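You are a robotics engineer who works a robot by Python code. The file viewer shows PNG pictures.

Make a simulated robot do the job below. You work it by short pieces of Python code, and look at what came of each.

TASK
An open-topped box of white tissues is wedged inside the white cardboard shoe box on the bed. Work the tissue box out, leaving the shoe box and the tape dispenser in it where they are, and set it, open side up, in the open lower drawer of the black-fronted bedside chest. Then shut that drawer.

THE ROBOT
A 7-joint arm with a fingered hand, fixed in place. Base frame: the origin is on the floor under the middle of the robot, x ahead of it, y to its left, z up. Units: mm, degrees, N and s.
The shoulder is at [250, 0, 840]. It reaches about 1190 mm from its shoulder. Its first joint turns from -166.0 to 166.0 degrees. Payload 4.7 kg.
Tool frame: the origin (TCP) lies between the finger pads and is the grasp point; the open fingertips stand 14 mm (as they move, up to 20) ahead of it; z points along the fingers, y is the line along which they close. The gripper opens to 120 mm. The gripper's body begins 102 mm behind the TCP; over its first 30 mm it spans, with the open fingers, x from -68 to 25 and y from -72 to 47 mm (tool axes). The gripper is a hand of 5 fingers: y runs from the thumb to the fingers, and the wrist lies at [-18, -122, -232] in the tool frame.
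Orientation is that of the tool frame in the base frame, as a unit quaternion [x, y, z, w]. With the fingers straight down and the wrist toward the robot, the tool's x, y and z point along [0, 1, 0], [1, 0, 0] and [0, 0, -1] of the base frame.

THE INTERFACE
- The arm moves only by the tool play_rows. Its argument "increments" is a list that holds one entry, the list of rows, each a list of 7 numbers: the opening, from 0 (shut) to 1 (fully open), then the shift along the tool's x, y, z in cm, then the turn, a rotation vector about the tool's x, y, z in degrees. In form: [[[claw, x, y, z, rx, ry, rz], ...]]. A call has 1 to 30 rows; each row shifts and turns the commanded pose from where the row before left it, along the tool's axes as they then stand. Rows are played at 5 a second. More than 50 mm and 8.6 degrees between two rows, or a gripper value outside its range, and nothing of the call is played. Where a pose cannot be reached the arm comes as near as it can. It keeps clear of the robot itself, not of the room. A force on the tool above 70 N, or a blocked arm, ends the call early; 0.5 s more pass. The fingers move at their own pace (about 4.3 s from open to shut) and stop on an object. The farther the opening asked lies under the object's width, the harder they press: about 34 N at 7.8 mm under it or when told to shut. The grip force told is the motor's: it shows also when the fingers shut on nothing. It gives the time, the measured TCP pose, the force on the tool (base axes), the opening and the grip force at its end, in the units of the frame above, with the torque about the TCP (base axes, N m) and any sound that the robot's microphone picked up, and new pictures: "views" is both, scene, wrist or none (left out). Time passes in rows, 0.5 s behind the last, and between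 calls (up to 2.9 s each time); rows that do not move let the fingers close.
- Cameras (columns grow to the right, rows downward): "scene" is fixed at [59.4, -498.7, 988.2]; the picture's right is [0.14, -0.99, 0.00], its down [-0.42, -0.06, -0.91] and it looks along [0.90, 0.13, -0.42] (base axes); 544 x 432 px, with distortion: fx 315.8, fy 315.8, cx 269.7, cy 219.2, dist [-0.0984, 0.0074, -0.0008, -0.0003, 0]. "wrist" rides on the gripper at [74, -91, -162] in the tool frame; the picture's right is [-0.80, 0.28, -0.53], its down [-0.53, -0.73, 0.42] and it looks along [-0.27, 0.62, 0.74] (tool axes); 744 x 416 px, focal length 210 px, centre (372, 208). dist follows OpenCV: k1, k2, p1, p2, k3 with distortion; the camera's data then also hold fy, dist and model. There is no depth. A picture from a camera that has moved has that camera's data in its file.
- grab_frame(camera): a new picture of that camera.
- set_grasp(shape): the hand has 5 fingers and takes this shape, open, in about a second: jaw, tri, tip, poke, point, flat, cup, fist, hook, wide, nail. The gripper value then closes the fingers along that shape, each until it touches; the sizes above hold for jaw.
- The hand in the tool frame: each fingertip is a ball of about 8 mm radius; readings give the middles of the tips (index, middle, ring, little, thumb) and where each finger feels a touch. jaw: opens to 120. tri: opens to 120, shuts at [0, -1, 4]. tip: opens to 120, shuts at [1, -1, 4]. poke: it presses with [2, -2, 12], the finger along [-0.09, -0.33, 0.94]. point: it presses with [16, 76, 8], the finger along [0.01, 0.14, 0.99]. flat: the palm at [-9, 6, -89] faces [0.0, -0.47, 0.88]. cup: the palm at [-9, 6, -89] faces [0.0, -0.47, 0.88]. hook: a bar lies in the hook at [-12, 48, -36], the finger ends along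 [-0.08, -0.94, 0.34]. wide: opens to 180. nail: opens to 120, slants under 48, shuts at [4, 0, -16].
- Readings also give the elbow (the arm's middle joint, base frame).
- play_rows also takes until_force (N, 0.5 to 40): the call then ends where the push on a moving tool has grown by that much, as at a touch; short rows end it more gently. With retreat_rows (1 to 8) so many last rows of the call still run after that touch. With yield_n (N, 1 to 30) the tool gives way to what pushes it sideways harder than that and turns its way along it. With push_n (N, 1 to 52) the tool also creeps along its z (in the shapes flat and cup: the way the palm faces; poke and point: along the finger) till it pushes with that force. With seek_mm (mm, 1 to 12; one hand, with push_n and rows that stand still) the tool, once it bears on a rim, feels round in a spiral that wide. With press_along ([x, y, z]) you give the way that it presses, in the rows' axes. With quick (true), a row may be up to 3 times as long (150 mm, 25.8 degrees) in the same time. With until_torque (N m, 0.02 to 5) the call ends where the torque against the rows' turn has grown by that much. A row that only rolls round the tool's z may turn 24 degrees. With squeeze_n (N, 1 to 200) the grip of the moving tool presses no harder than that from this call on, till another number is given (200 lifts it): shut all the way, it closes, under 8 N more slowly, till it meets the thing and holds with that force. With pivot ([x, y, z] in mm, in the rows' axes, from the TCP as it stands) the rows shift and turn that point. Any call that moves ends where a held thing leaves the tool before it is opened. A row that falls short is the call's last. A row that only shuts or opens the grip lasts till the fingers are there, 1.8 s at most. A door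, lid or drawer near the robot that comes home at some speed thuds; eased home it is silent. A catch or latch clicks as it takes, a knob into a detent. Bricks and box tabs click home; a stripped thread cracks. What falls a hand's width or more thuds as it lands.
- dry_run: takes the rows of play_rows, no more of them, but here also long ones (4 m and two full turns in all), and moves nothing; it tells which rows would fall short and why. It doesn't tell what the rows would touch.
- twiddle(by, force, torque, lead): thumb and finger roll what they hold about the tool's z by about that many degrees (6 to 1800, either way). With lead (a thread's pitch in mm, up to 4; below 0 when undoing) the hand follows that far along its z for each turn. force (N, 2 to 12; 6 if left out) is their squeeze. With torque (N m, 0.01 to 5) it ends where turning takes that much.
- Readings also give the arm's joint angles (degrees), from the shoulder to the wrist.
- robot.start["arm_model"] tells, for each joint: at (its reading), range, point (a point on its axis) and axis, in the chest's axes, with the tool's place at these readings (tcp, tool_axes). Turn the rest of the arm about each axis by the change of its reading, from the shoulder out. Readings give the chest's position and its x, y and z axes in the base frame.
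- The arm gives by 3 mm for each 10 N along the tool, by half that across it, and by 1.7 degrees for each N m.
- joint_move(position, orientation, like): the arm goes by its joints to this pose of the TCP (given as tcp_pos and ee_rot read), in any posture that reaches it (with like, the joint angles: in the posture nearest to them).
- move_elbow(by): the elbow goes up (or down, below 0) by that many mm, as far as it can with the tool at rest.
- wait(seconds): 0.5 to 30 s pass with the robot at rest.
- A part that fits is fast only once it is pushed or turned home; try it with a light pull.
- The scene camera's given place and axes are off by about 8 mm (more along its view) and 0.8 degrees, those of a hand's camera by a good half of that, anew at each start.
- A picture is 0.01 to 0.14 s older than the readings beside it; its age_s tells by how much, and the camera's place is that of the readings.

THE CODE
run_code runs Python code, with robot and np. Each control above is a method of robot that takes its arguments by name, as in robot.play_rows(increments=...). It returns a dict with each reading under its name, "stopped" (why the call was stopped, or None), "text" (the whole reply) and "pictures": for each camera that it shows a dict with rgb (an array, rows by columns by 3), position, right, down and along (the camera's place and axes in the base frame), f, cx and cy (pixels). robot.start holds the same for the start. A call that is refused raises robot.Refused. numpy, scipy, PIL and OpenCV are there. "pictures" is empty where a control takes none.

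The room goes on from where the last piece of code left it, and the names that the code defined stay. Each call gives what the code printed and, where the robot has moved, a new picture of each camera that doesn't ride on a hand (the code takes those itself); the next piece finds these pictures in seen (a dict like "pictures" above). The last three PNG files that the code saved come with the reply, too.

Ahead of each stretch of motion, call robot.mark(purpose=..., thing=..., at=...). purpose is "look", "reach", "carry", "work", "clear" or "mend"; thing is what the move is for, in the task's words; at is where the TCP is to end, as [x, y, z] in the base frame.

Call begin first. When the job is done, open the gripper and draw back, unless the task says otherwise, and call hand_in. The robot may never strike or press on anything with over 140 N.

Request:
begin()

```text
The code runs in /workdir/runs/start0.
clock: 0.0
tcp_pos: [514.1, -291.5, 700.1]
ee_rot: [0.707, 0.707, 0.0, 0.001]
ft_force: [0.1, -0.4, -0.5]
ft_torque: [0.02, 0.0, -0.02]
finger_gap: 119.7
gripper_force: 0.1
shape: jaw
fingertips: [[7.3, 68.3, 4.1], [-13.0, 68.0, 5.0], [-32.9, 69.3, 0.1], [-51.0, 67.4, -22.0], [0.2, -69.0, 2.9]]
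joint angles: [65.3, -16.6, 42.1, 122.3, 68.7, 35.9, -124.4]
elbow: [279.1, -67.7, 1275.8]
chest position: [250.7, -0.4, 839.3]
chest axes: [[1.0, -0.0002, -0.0001], [0.0002, 1.0, 0.0], [0.0001, 0.0, 1.0]]
at 0 s; pictures: scene
```

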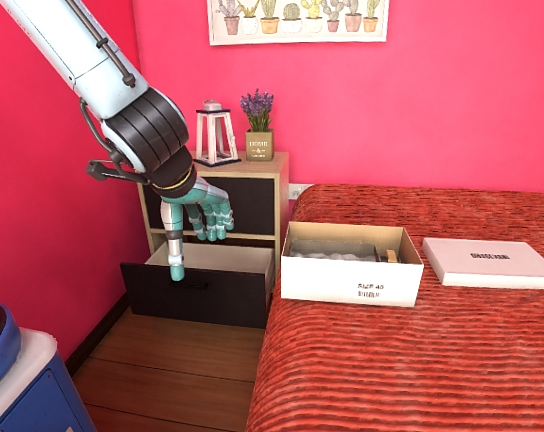

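```python
import numpy as np, cv2, json
from PIL import Image
print(robot.start.keys())
print(robot.start['arm_model'])
print(robot.start['text'])
a=robot.grab_frame(camera='scene'); b=robot.grab_frame(camera='wrist')
print(a['text'], b['text'])
S0=a['pictures']['scene']; W0=b['pictures']['wrist']
for P in (S0,W0): print({k:v for k,v in P.items() if k!='rgb'})
def save(P,name,sc=2,box=None):
    im=Image.fromarray(np.asarray(P['rgb'] if isinstance(P,dict) else P).astype('uint8'))
    if box: im=im.crop(box)
    im=im.resize((int(im.width*sc),int(im.height*sc)),Image.LANCZOS); im.save(name)
save(S0,'s.png',2.5); save(W0,'w.png',2); save(S0,'s2.png',7,(270,200,440,320))
```

```text
dict_keys(['stopped', 'text', 'clock', 'tcp_pos', 'ee_rot', 'ft_force', 'ft_torque', 'finger_gap', 'gripper_force', 'shape', 'fingertips', 'joint angles', 'elbow', 'chest position', 'chest axes', 'pictures', 'arm_model'])
{'at': [65.31, -16.64, 42.08, 122.35, 68.72, 35.92, -124.38], 'range': [[-164.0, 164.0], [-84.0, 118.0], [-26.0, 95.0], [2.0, 147.0], [-164.0, 164.0], [-115.0, 115.0], [-172.0, 172.0]], 'point': [[-0.1, 0.0, -159.9], [-0.1, 0.0, 0.1], [-29.2, 63.5, 233.7], [30.5, -66.6, 435.6], [76.4, -166.3, 341.2], [141.8, -308.7, 92.4], [184.0, -308.7, 36.5]], 'axis': [[0.0001, 0.0, -1.0], [0.9086, 0.4177, 0.0001], [0.9086, 0.4177, 0.0001], [0.9086, 0.4177, 0.0001], [0.2227, -0.4844, -0.8461], [0.659, -0.5648, 0.4968], [0.6019, -0.0002, -0.7986]], 'slides': [False, False, False, False, False, False, False], 'tcp': [264.3, -290.9, -139.9], 'tool_axes': [[0.0002, 1.0, -0.0001], [1.0, -0.0002, 0.0001], [0.0001, -0.0001, -1.0]]}
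clock: 0.0
tcp_pos: [514.1, -291.5, 700.1]
ee_rot: [0.707, 0.707, 0.0, 0.001]
ft_force: [0.1, -0.4, -0.5]
ft_torque: [0.02, 0.0, -0.02]
finger_gap: 119.7
gripper_force: 0.1
shape: jaw
fingertips: [[7.3, 68.3, 4.1], [-13.0, 68.0, 5.0], [-32.9, 69.3, 0.1], [-51.0, 67.4, -22.0], [0.2, -69.0, 2.9]]
joint angles: [65.3, -16.6, 42.1, 122.3, 68.7, 35.9, -124.4]
elbow: [279.1, -67.7, 1275.8]
chest position: [250.7, -0.4, 839.3]
chest axes: [[1.0, -0.0002, -0.0001], [0.0002, 1.0, 0.0], [0.0001, 0.0, 1.0]]
taken taken
{'position': array([  59.4, -498.7,  988.2]), 'right': array([ 0.1429, -0.9897,  0.    ]), 'down': array([-0.4174, -0.0603, -0.9067]), 'along': array([ 0.8974,  0.1296, -0.4218]), 'f': 315.8, 'cx': 269.7, 'cy': 219.2, 'fy': 315.8, 'dist': array([-0.0984,  0.0074, -0.0008, -0.0003,  0.    ]), 'model': 'radial', 'age_s': 0.118}
{'position': array([ 422.6, -217.3,  861.7]), 'right': array([ 0.2805, -0.8039,  0.5245]), 'down': array([-0.733 , -0.5322, -0.4237]), 'along': array([ 0.6197, -0.2655, -0.7385]), 'f': 209.5, 'cx': 372.0, 'cy': 208.0, 'age_s': 0.107}
at 0 s; pictures: s.png, w.png, s2.png
```

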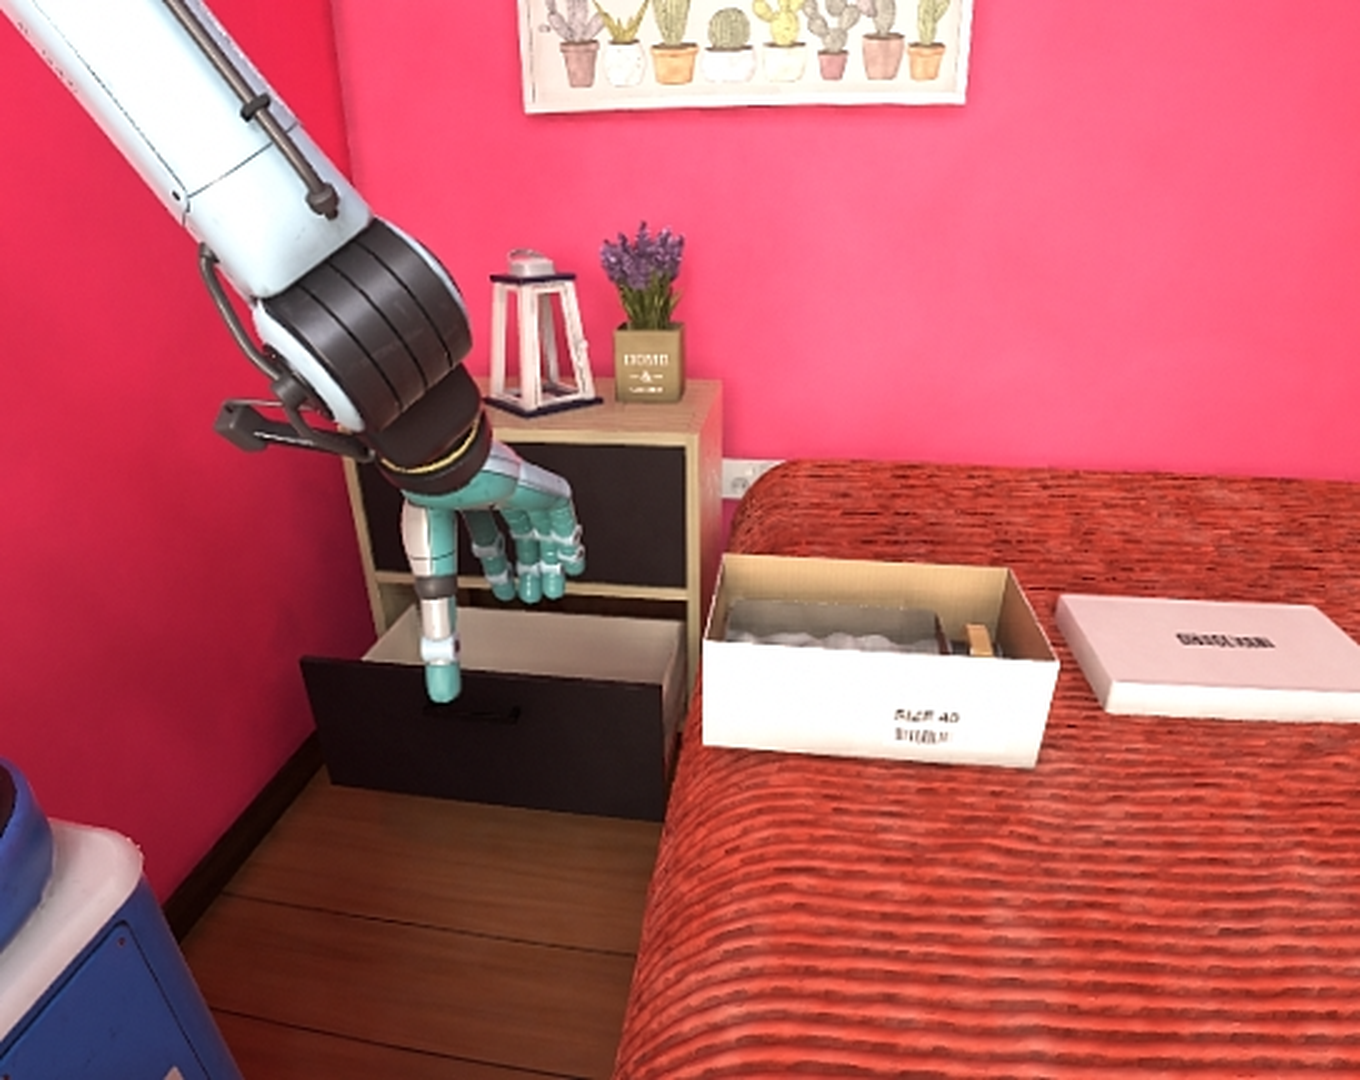

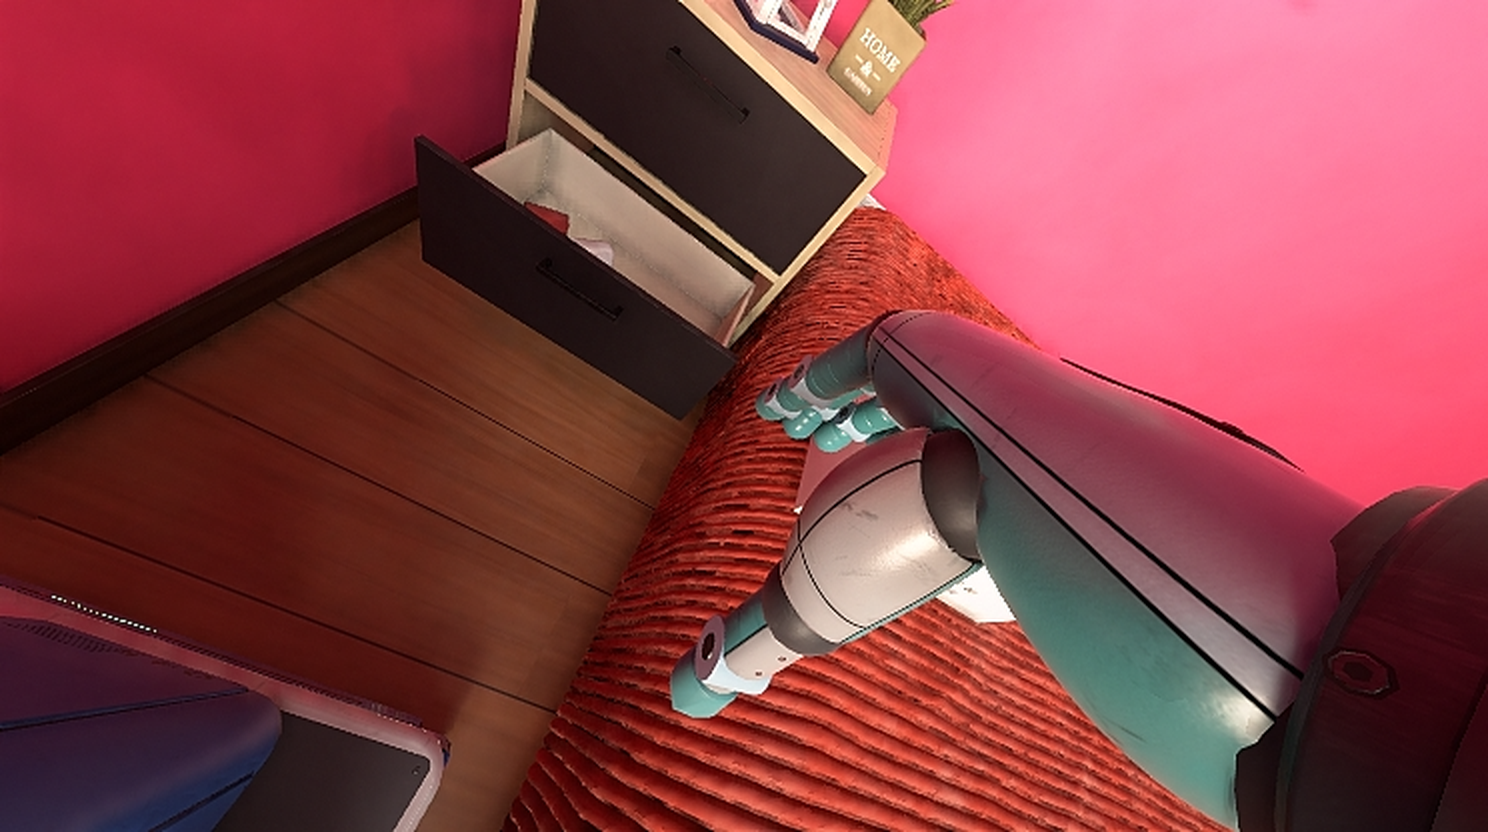

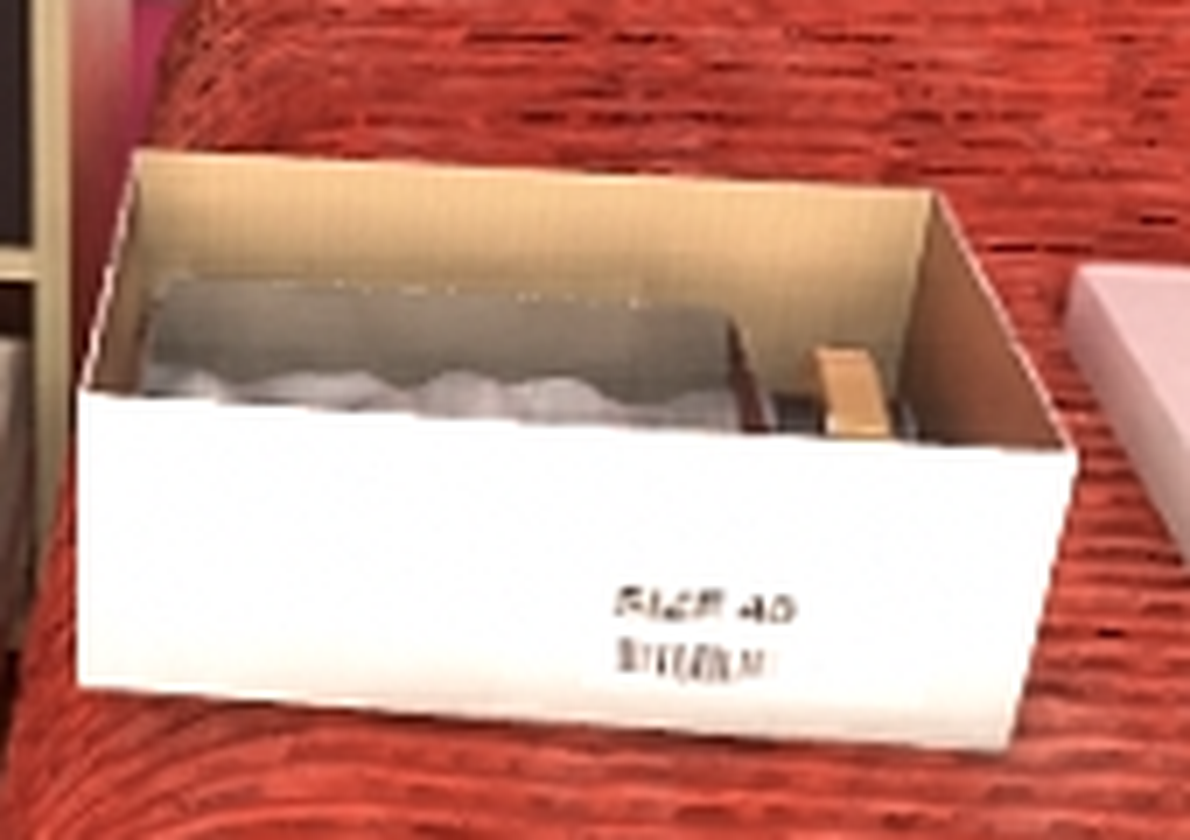

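```python
from scipy.spatial.transform import Rotation as Rot
from PIL import ImageDraw
def ray(P,u,v):
    if 'dist' in P:
        K=np.array([[P['f'],0,P['cx']],[0,P.get('fy',P['f']),P['cy']],[0,0,1]])
        x,y=cv2.undistortPoints(np.array([[[u,v]]],float),K,np.array(P['dist'])).ravel()
    else: x=(u-P['cx'])/P['f']; y=(v-P['cy'])/P['f']
    d=x*np.array(P['right'])+y*np.array(P['down'])+np.array(P['along'])
    return np.array(P['position'],float), d/np.linalg.norm(d)
def proj(P,X):
    X=np.atleast_2d(np.array(X,float))-P['position']
    c=np.c_[X@P['right'],X@P['down'],X@P['along']]
    x=c[:,0]/c[:,2]; y=c[:,1]/c[:,2]
    if 'dist' in P:
        k1,k2,p1,p2,k3=P['dist']; r2=x*x+y*y; f=1+k1*r2+k2*r2*r2+k3*r2**3
        x,y=x*f+2*p1*x*y+p2*(r2+2*x*x), y*f+p1*(r2+2*y*y)+2*p2*x*y
    return np.c_[P['f']*x+P['cx'],P.get('fy',P['f'])*y+P['cy']]
def onz(P,u,v,z):
    o,d=ray(P,u,v); return o+d*(z-o[2])/d[2]
def tri(*obs):
    A=np.zeros((3,3)); b=np.zeros(3); rs=[]
    for P,u,v in obs:
        o,d=ray(P,u,v); M=np.eye(3)-np.outer(d,d); A+=M; b+=M@o; rs.append((o,M))
    X=np.linalg.solve(A,b)
    return X.round(1),[round(float(np.linalg.norm(M@(X-o))),1) for o,M in rs]
def zoom(P,name,box,sc=6,gam=1.0,step=10,marks=None,lines=None):
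    a=np.asarray(P['rgb'] if isinstance(P,dict) else P).astype(float)
    a=(255*(a/255)**gam).clip(0,255).astype('uint8')
    im=Image.fromarray(a).crop(box); im=im.resize((int(im.width*sc),int(im.height*sc)),Image.BICUBIC)
    d=ImageDraw.Draw(im)
    T=lambda u,v:((u-box[0]+.5)*sc,(v-box[1]+.5)*sc)
    for u in range((box[0]//step+1)*step,box[2],step):
        x=T(u,0)[0]; d.line([x,0,x,8],fill=(255,255,0)); d.text((x-8,9),str(u),fill=(255,255,0))
        for v in range((box[1]//step+1)*step,box[3],step):
            y=T(u,v)[1]; d.ellipse([x-1,y-1,x+1,y+1],fill=(0,255,255))
    for v in range((box[1]//step+1)*step,box[3],step):
        y=T(0,v)[1]; d.line([0,y,8,y],fill=(255,255,0)); d.text((10,y-5),str(v),fill=(255,255,0))
    if marks is not None:
        for u,v in marks:
            x,y=T(u,v); d.ellipse([x-4,y-4,x+4,y+4],outline=(0,255,0))
    if lines is not None:
        for L in lines:
            d.line([T(u,v) for u,v in L],fill=(0,255,0))
    im.save(name)
np.set_printoptions(suppress=True,precision=2,linewidth=150)
zoom(S0,'a.png',(110,140,310,340),6,0.55)
zoom(W0,'b.png',(190,0,460,220),5,0.55)
zoom(S0,'c.png',(270,210,440,320),8,1.0)
```

```text
at 0 s; pictures: a.png, b.png, c.png
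```

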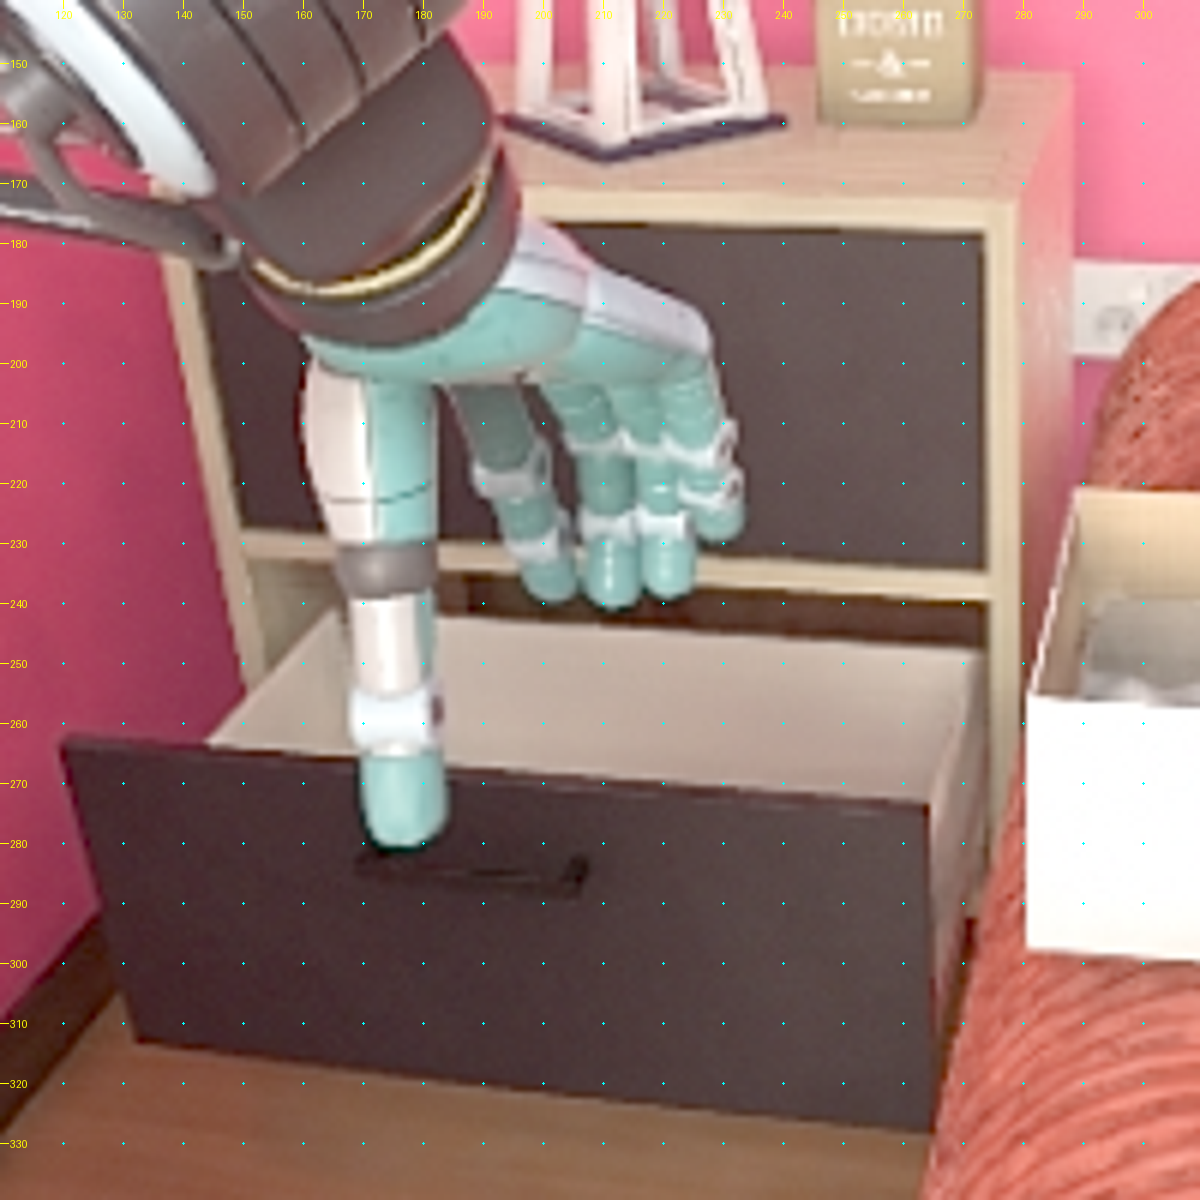

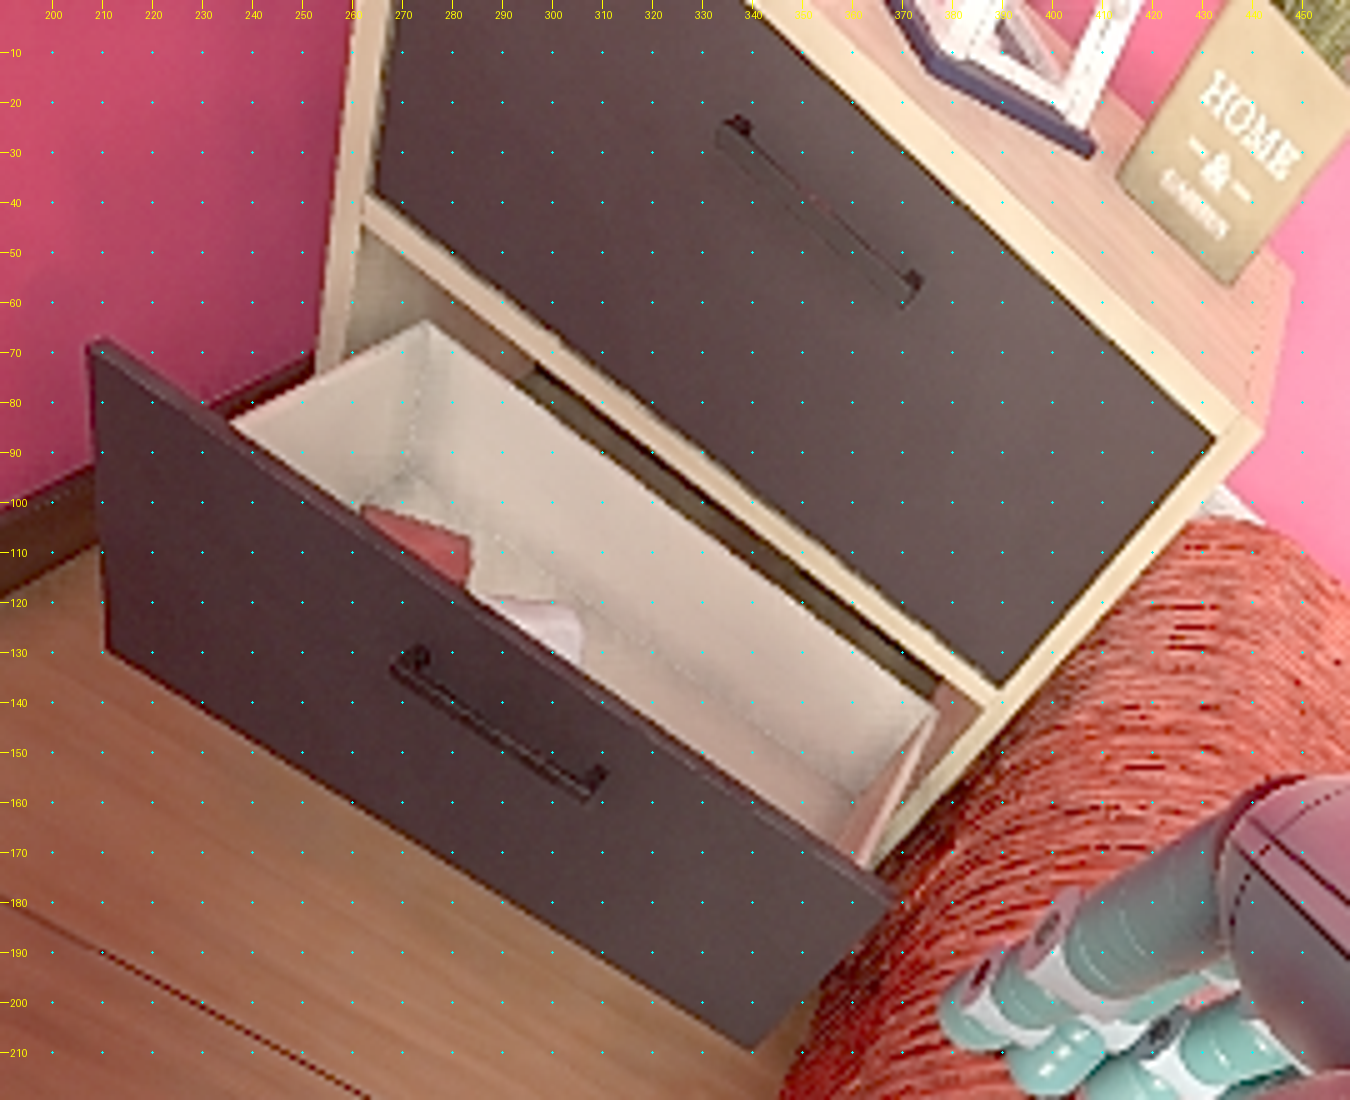

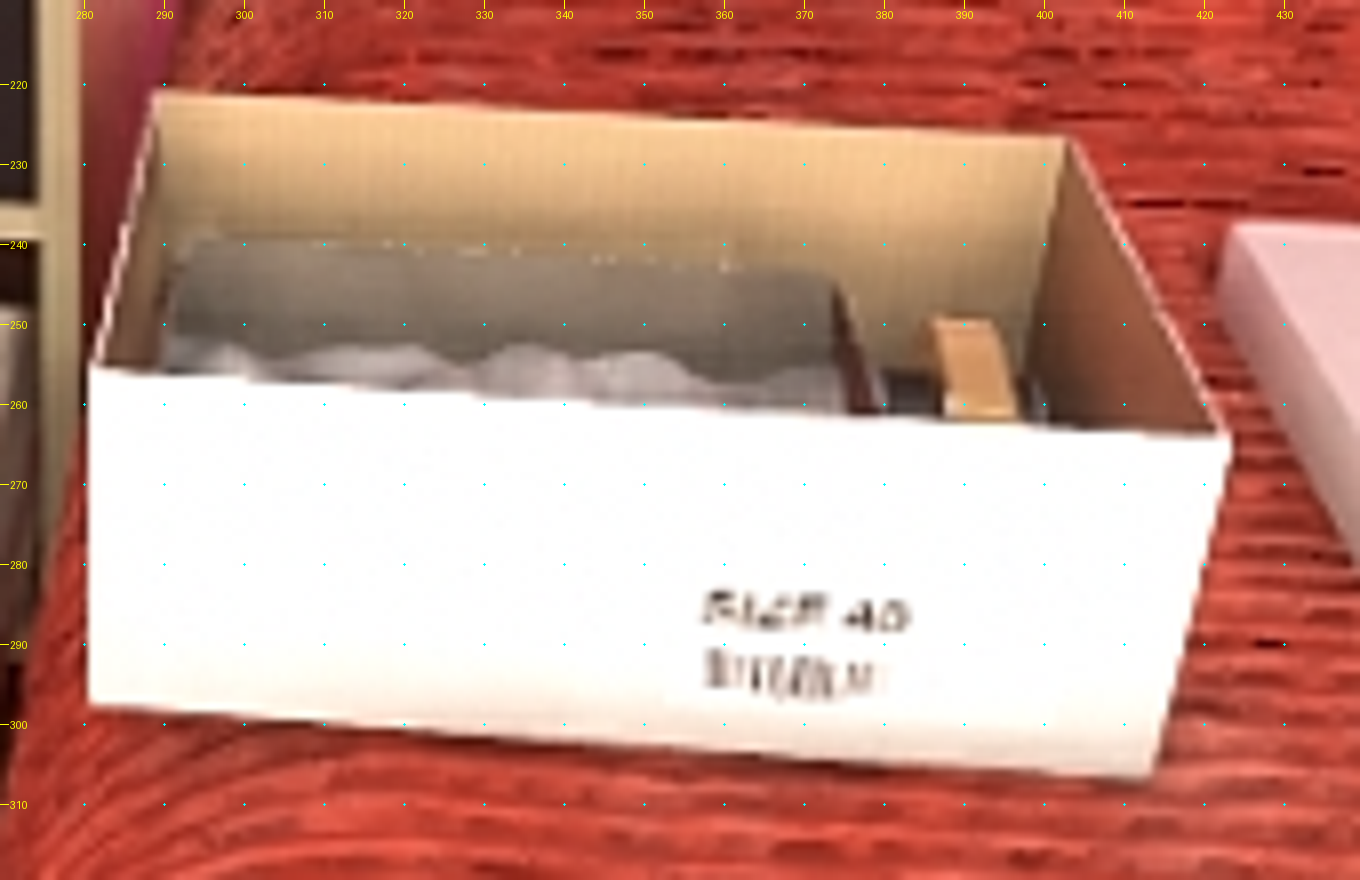

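```python
pairs={'dr_TL':((119.3,263.7),(207,69)),'dr_TR':((264.5,274.5),(367,180.5)),'dr_BL':((131.7,313),(210.8,129.5)),'dr_BR':((265,328.5),(341,209.5)),
'hL':((172,281.5),(273,131)),'hR':((206,284),(308.5,155)),
'up_TR':((273.5,178),(432.5,87.5)),'up_BR':((274,234.5),(389.5,137.5)),'up_BL':((149.7,227.5),(264.5,38)),
'ch_TR':((279,173),(442,86)),'ch_backR':((288,151.5),(448.5,54.5)),'dr_backL':((166,241),(275,64)),'pot':((246,160),(412.7,35)),'pot2':((271.5,160.5),(435.5,57)),'lan':((210.5,166.5),(375,14)),'lan2':((241,160),(408,31))}
for k,(s,w) in pairs.items(): print(k,tri((S0,*s),(W0,*w)))
for z in (500,550,600,650):
    print(z,[onz(S0,*p,z).round(0) for p in [(280.5,255.3),(423,264),(403.3,226.7),(288.7,221)]])
for z in (400,450,500,550):
    print(z,[onz(S0,*p,z).round(0) for p in [(280.7,297.3),(413.3,306.7)]])
zoom(W0,'b.png',(380,190,540,330),7,1)
```

```text
dr_TL (array([949.4, 207. , 345.4]), [3.7, 3.7])
dr_TR (array([ 946.9, -349.5,  354.5]), [5.5, 5.5])
dr_BL (array([942.3, 201.7, 111.2]), [3.2, 3.2])
dr_BR (array([ 943.4, -353.6,  116. ]), [0.8, 0.8])
hL (array([938.6,  -7.6, 297.1]), [1.8, 1.8])
hR (array([ 935.9, -139.1,  302. ]), [3.1, 3.1])
up_TR (array([1195.5, -349.1,  626. ]), [0.7, 0.7])
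up_BR (array([1198.1, -351.5,  382.8]), [2.0, 2.0])
up_BL (array([1240. ,  224.8,  354.7]), [0.2, 0.2])
ch_TR (array([1197.3, -369.6,  646.7]), [0.0, 0.0])
ch_backR (array([1561.6, -370.4,  647. ]), [0.7, 0.7])
dr_backL (array([1350.9,  220. ,  221. ]), [4.5, 4.5])
pot (array([1377.7, -204.2,  646.4]), [1.3, 1.3])
pot2 (array([1382.6, -315.3,  646.9]), [1.3, 1.3])
lan (array([1279.5,  -75.3,  638.6]), [0.3, 0.3])
lan2 (array([1371.5, -183.5,  646.8]), [0.8, 0.8])
500 [array([ 853., -416.,  500.]), array([ 859., -827.,  500.]), array([1103., -827.,  500.]), array([1093., -419.,  500.])]
550 [array([ 772., -425.,  550.]), array([ 777., -794.,  550.]), array([ 996., -793.,  550.]), array([ 987., -427.,  550.])]
600 [array([ 690., -433.,  600.]), array([ 695., -760.,  600.]), array([ 889., -760.,  600.]), array([ 881., -435.,  600.])]
650 [array([ 609., -442.,  650.]), array([ 613., -726.,  650.]), array([ 782., -726.,  650.]), array([ 775., -444.,  650.])]
400 [array([ 785., -426.,  400.]), array([ 789., -802.,  400.])]
450 [array([ 723., -432.,  450.]), array([ 727., -777.,  450.])]
500 [array([ 661., -438.,  500.]), array([ 665., -751.,  500.])]
550 [array([ 600., -445.,  550.]), array([ 603., -725.,  550.])]
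at 0 s; pictures: b.png
```

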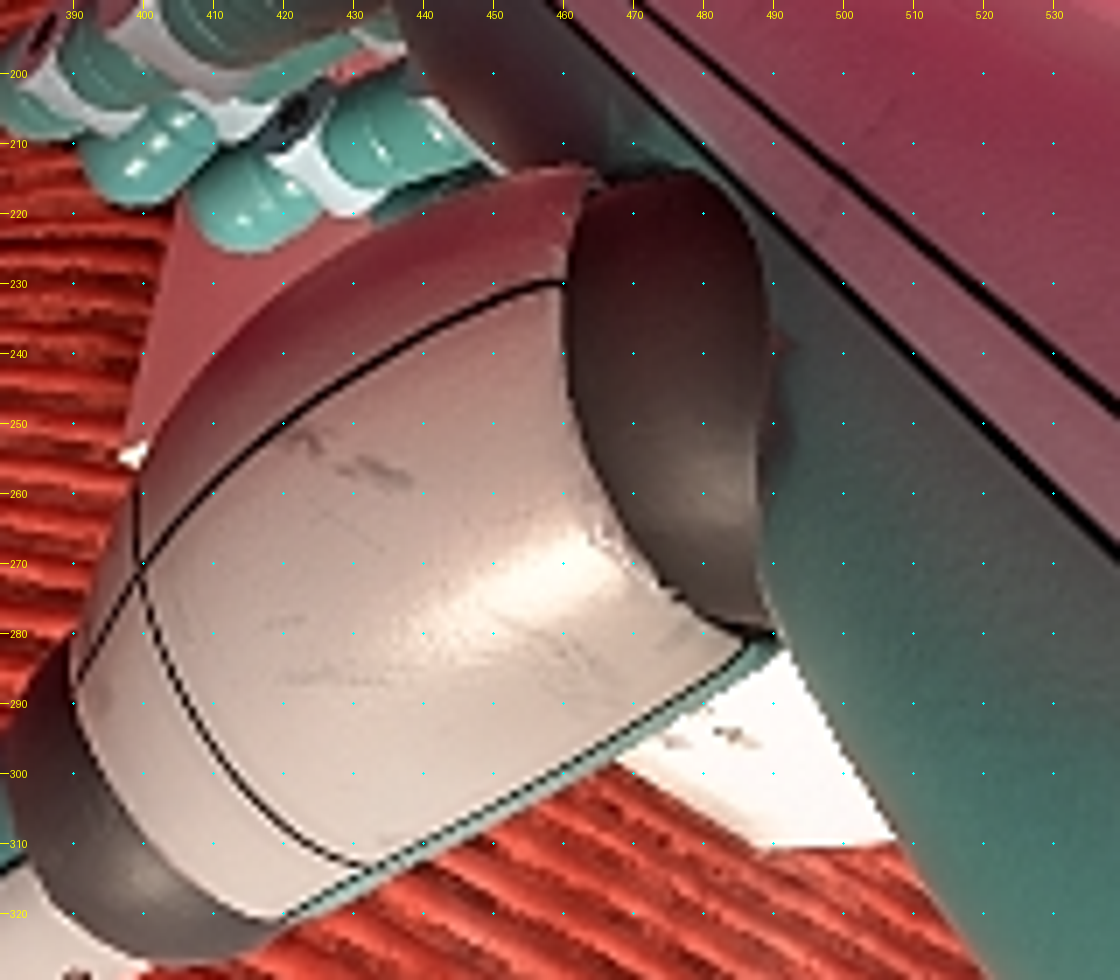

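```python
print(tri((S0,280.7,297.3),(W0,396.3,255)))
print(tri((S0,413.3,306.7),(W0,488,311.5)))
R0=Rot.from_quat(robot.start['ee_rot']); p0=np.array(robot.start['tcp_pos'])
tips=R0.apply(np.array(robot.start['fingertips']))+p0
print(proj(S0,tips)); print(proj(W0,tips))
zoom(S0,'a.png',(150,190,250,290),8,0.7,marks=proj(S0,tips))
zoom(W0,'b.png',(320,170,480,370),5,0.7,marks=proj(W0,tips))
```

```text
(array([ 648.5, -438.5,  507.7]), [2.4, 2.4])
(array([ 646.7, -742.6,  510.6]), [3.6, 3.6])
[[200.03 236.22]
 [209.87 237.4 ]
 [219.65 235.57]
 [227.72 226.43]
 [175.23 276.07]]
[[382.29 198.05]
 [395.54 208.03]
 [411.35 214.42]
 [436.33 216.25]
 [344.28 333.08]]
at 0 s; pictures: a.png, b.png
```

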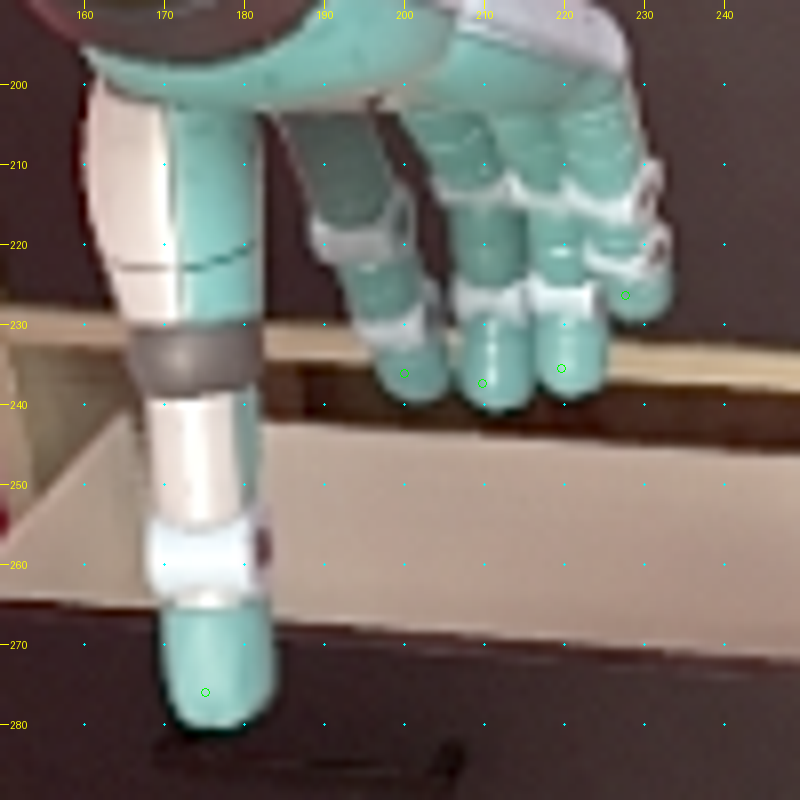

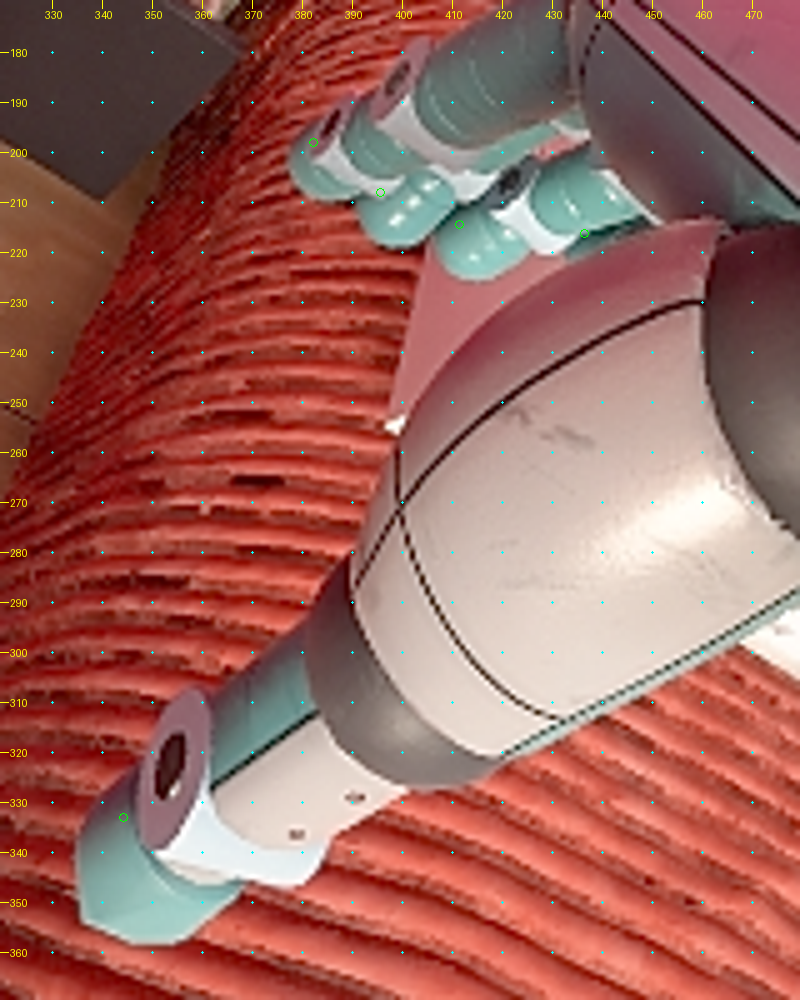

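```python
last=robot.start
def pose(r=None):
    r=r or last
    return np.array(r['tcp_pos'],float),Rot.from_quat(r['ee_rot'])
def rows_from(poses,p=None,R=None):
    if p is None: p,R=pose()
    rows=[]
    for (q,Q,g) in poses:
        q=np.array(q,float)
        t=R.inv().apply(q-p)/10; rv=np.degrees((R.inv()*Q).as_rotvec())
        rows.append([float(g),*map(float,t),*map(float,rv)]); p,R=q,Q
    return rows
def ease(n):
    s=np.arange(1,n+1)/n
    return 0.5-0.5*np.cos(np.pi*s)
def line(q,Q,g,n,p=None,R=None,g0=None,lin=False):
    if p is None: p,R=pose()
    q=np.array(q,float); rv=(R.inv()*Q).as_rotvec()
    ss=np.arange(1,n+1)/n if lin else ease(n)
    return [(p+(q-p)*s,R*Rot.from_rotvec(rv*s),g if g0 is None else g0+(g-g0)*s) for s in ss]
def play(poses,**kw):
    global last
    r=robot.play_rows(increments=[rows_from(poses)],**kw); last=r; print(r['text']); return r
RD=Rot.from_matrix(np.array([[0,1,0],[1,0,0],[0,0,-1]]).T)
tr=line([745,-580,765],RD,1,14)
print(robot.dry_run(increments=[rows_from(tr)])['text'])
robot.mark(purpose='reach',thing='tissue box',at=[745,-580,765])
r=play(tr,views='both')
W1=r['pictures']['wrist']; S1=r['pictures']['scene']; r1=r
save(W1,'w.png',2)
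```

```text
every row is in reach
fingertips at the last pose, as now bent (base frame): [[813.0, -573.0, 760.0], [813.0, -593.0, 759.0], [814.0, -613.0, 764.0], [812.0, -631.0, 786.0], [676.0, -580.0, 761.0]]
clock: 3.2
tcp_pos: [745.0, -579.2, 763.9]
ee_rot: [0.707, 0.707, 0.0, -0.001]
ft_force: [-0.4, 0.1, 0.4]
ft_torque: [-0.04, 0.0, 0.0]
finger_gap: 119.8
gripper_force: 0.0
shape: jaw
fingertips: [[7.3, 68.3, 4.1], [-13.0, 68.0, 5.0], [-32.9, 69.3, 0.1], [-51.0, 67.4, -22.0], [0.2, -69.0, 2.9]]
joint angles: [58.0, 26.2, 21.4, 74.8, 45.2, 45.9, -87.1]
elbow: [417.3, -267.7, 1193.3]
joints allow a turn about the tool's z of: [40.0, -110.0]
chest position: [250.7, -0.4, 839.3]
chest axes: [[1.0, 0.0, -0.0001], [0.0, 1.0, 0.0002], [0.0001, -0.0002, 1.0]]
at 3 s; pictures: scene, w.png
```

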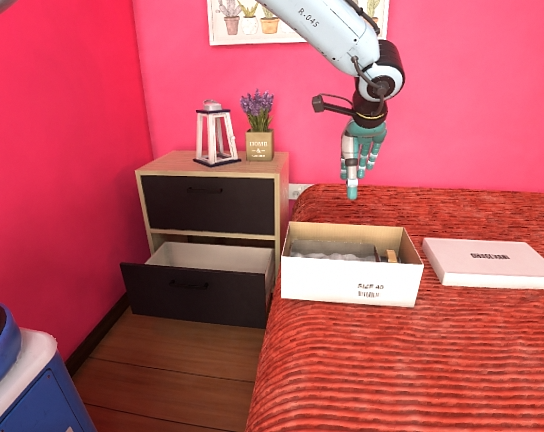

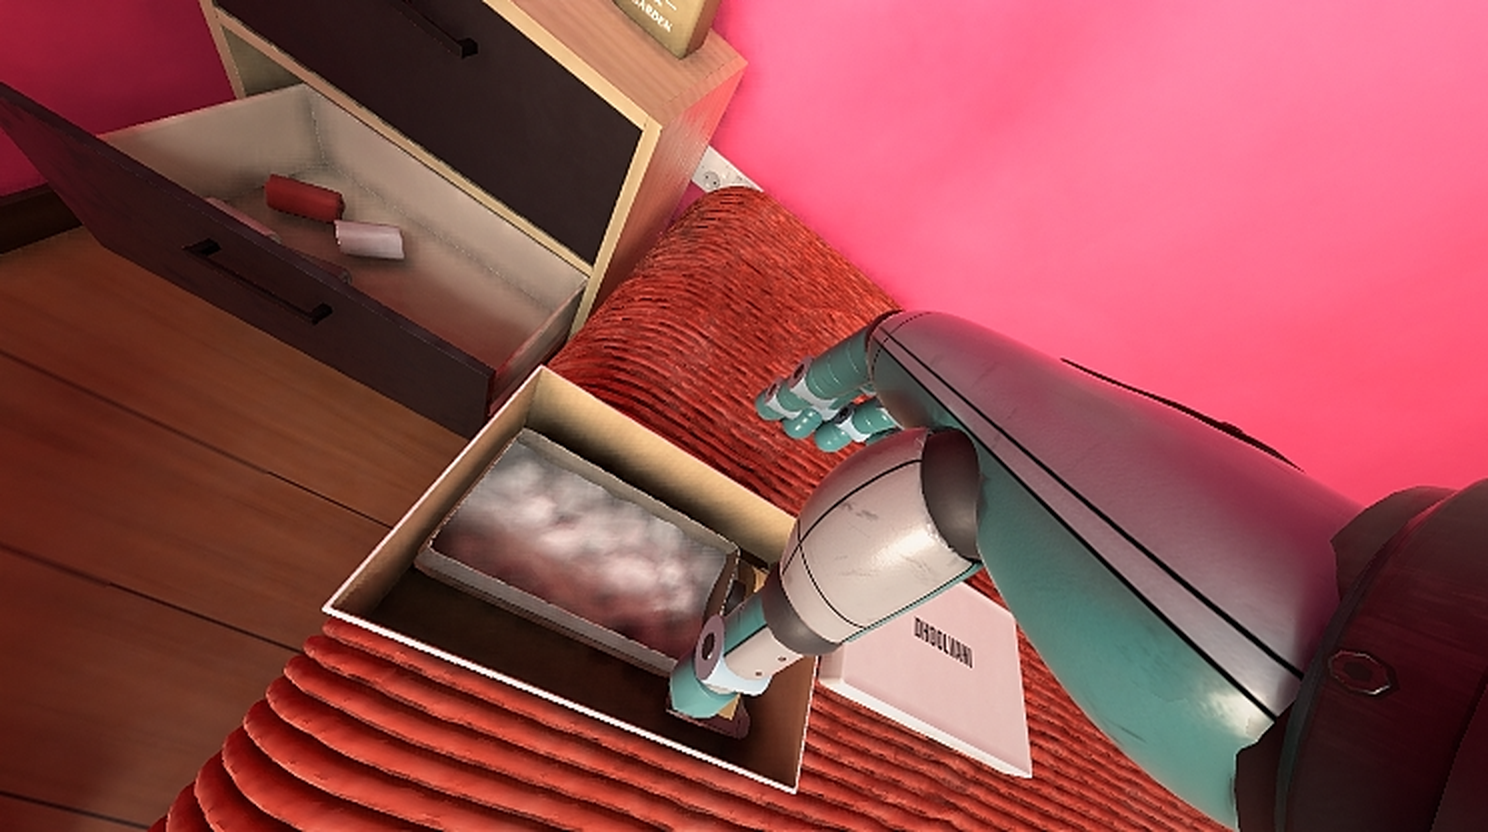

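```python
def avg(cam,n=6):
    Ps=[robot.grab_frame(camera=cam)['pictures'][cam] for _ in range(n)]
    P=dict(Ps[-1]); P['rgb']=np.mean([np.asarray(p['rgb'],float) for p in Ps],0); return P
W1=avg('wrist'); S1=avg('scene')
print({k:v for k,v in W1.items() if k!='rgb'})
zoom(W1,'a.png',(150,170,430,410),5,0.55)
zoom(W1,'b.png',(0,0,340,230),4.5,0.55)
zoom(S1,'c.png',(110,140,310,340),6,0.55)
```

```text
{'position': array([ 653.3, -504.8,  924.8]), 'right': array([ 0.28, -0.81,  0.52]), 'down': array([-0.73, -0.53, -0.42]), 'along': array([ 0.62, -0.26, -0.74]), 'f': 209.5, 'cx': 372.0, 'cy': 208.0, 'age_s': 0.107}
at 3 s; pictures: a.png, b.png, c.png
```

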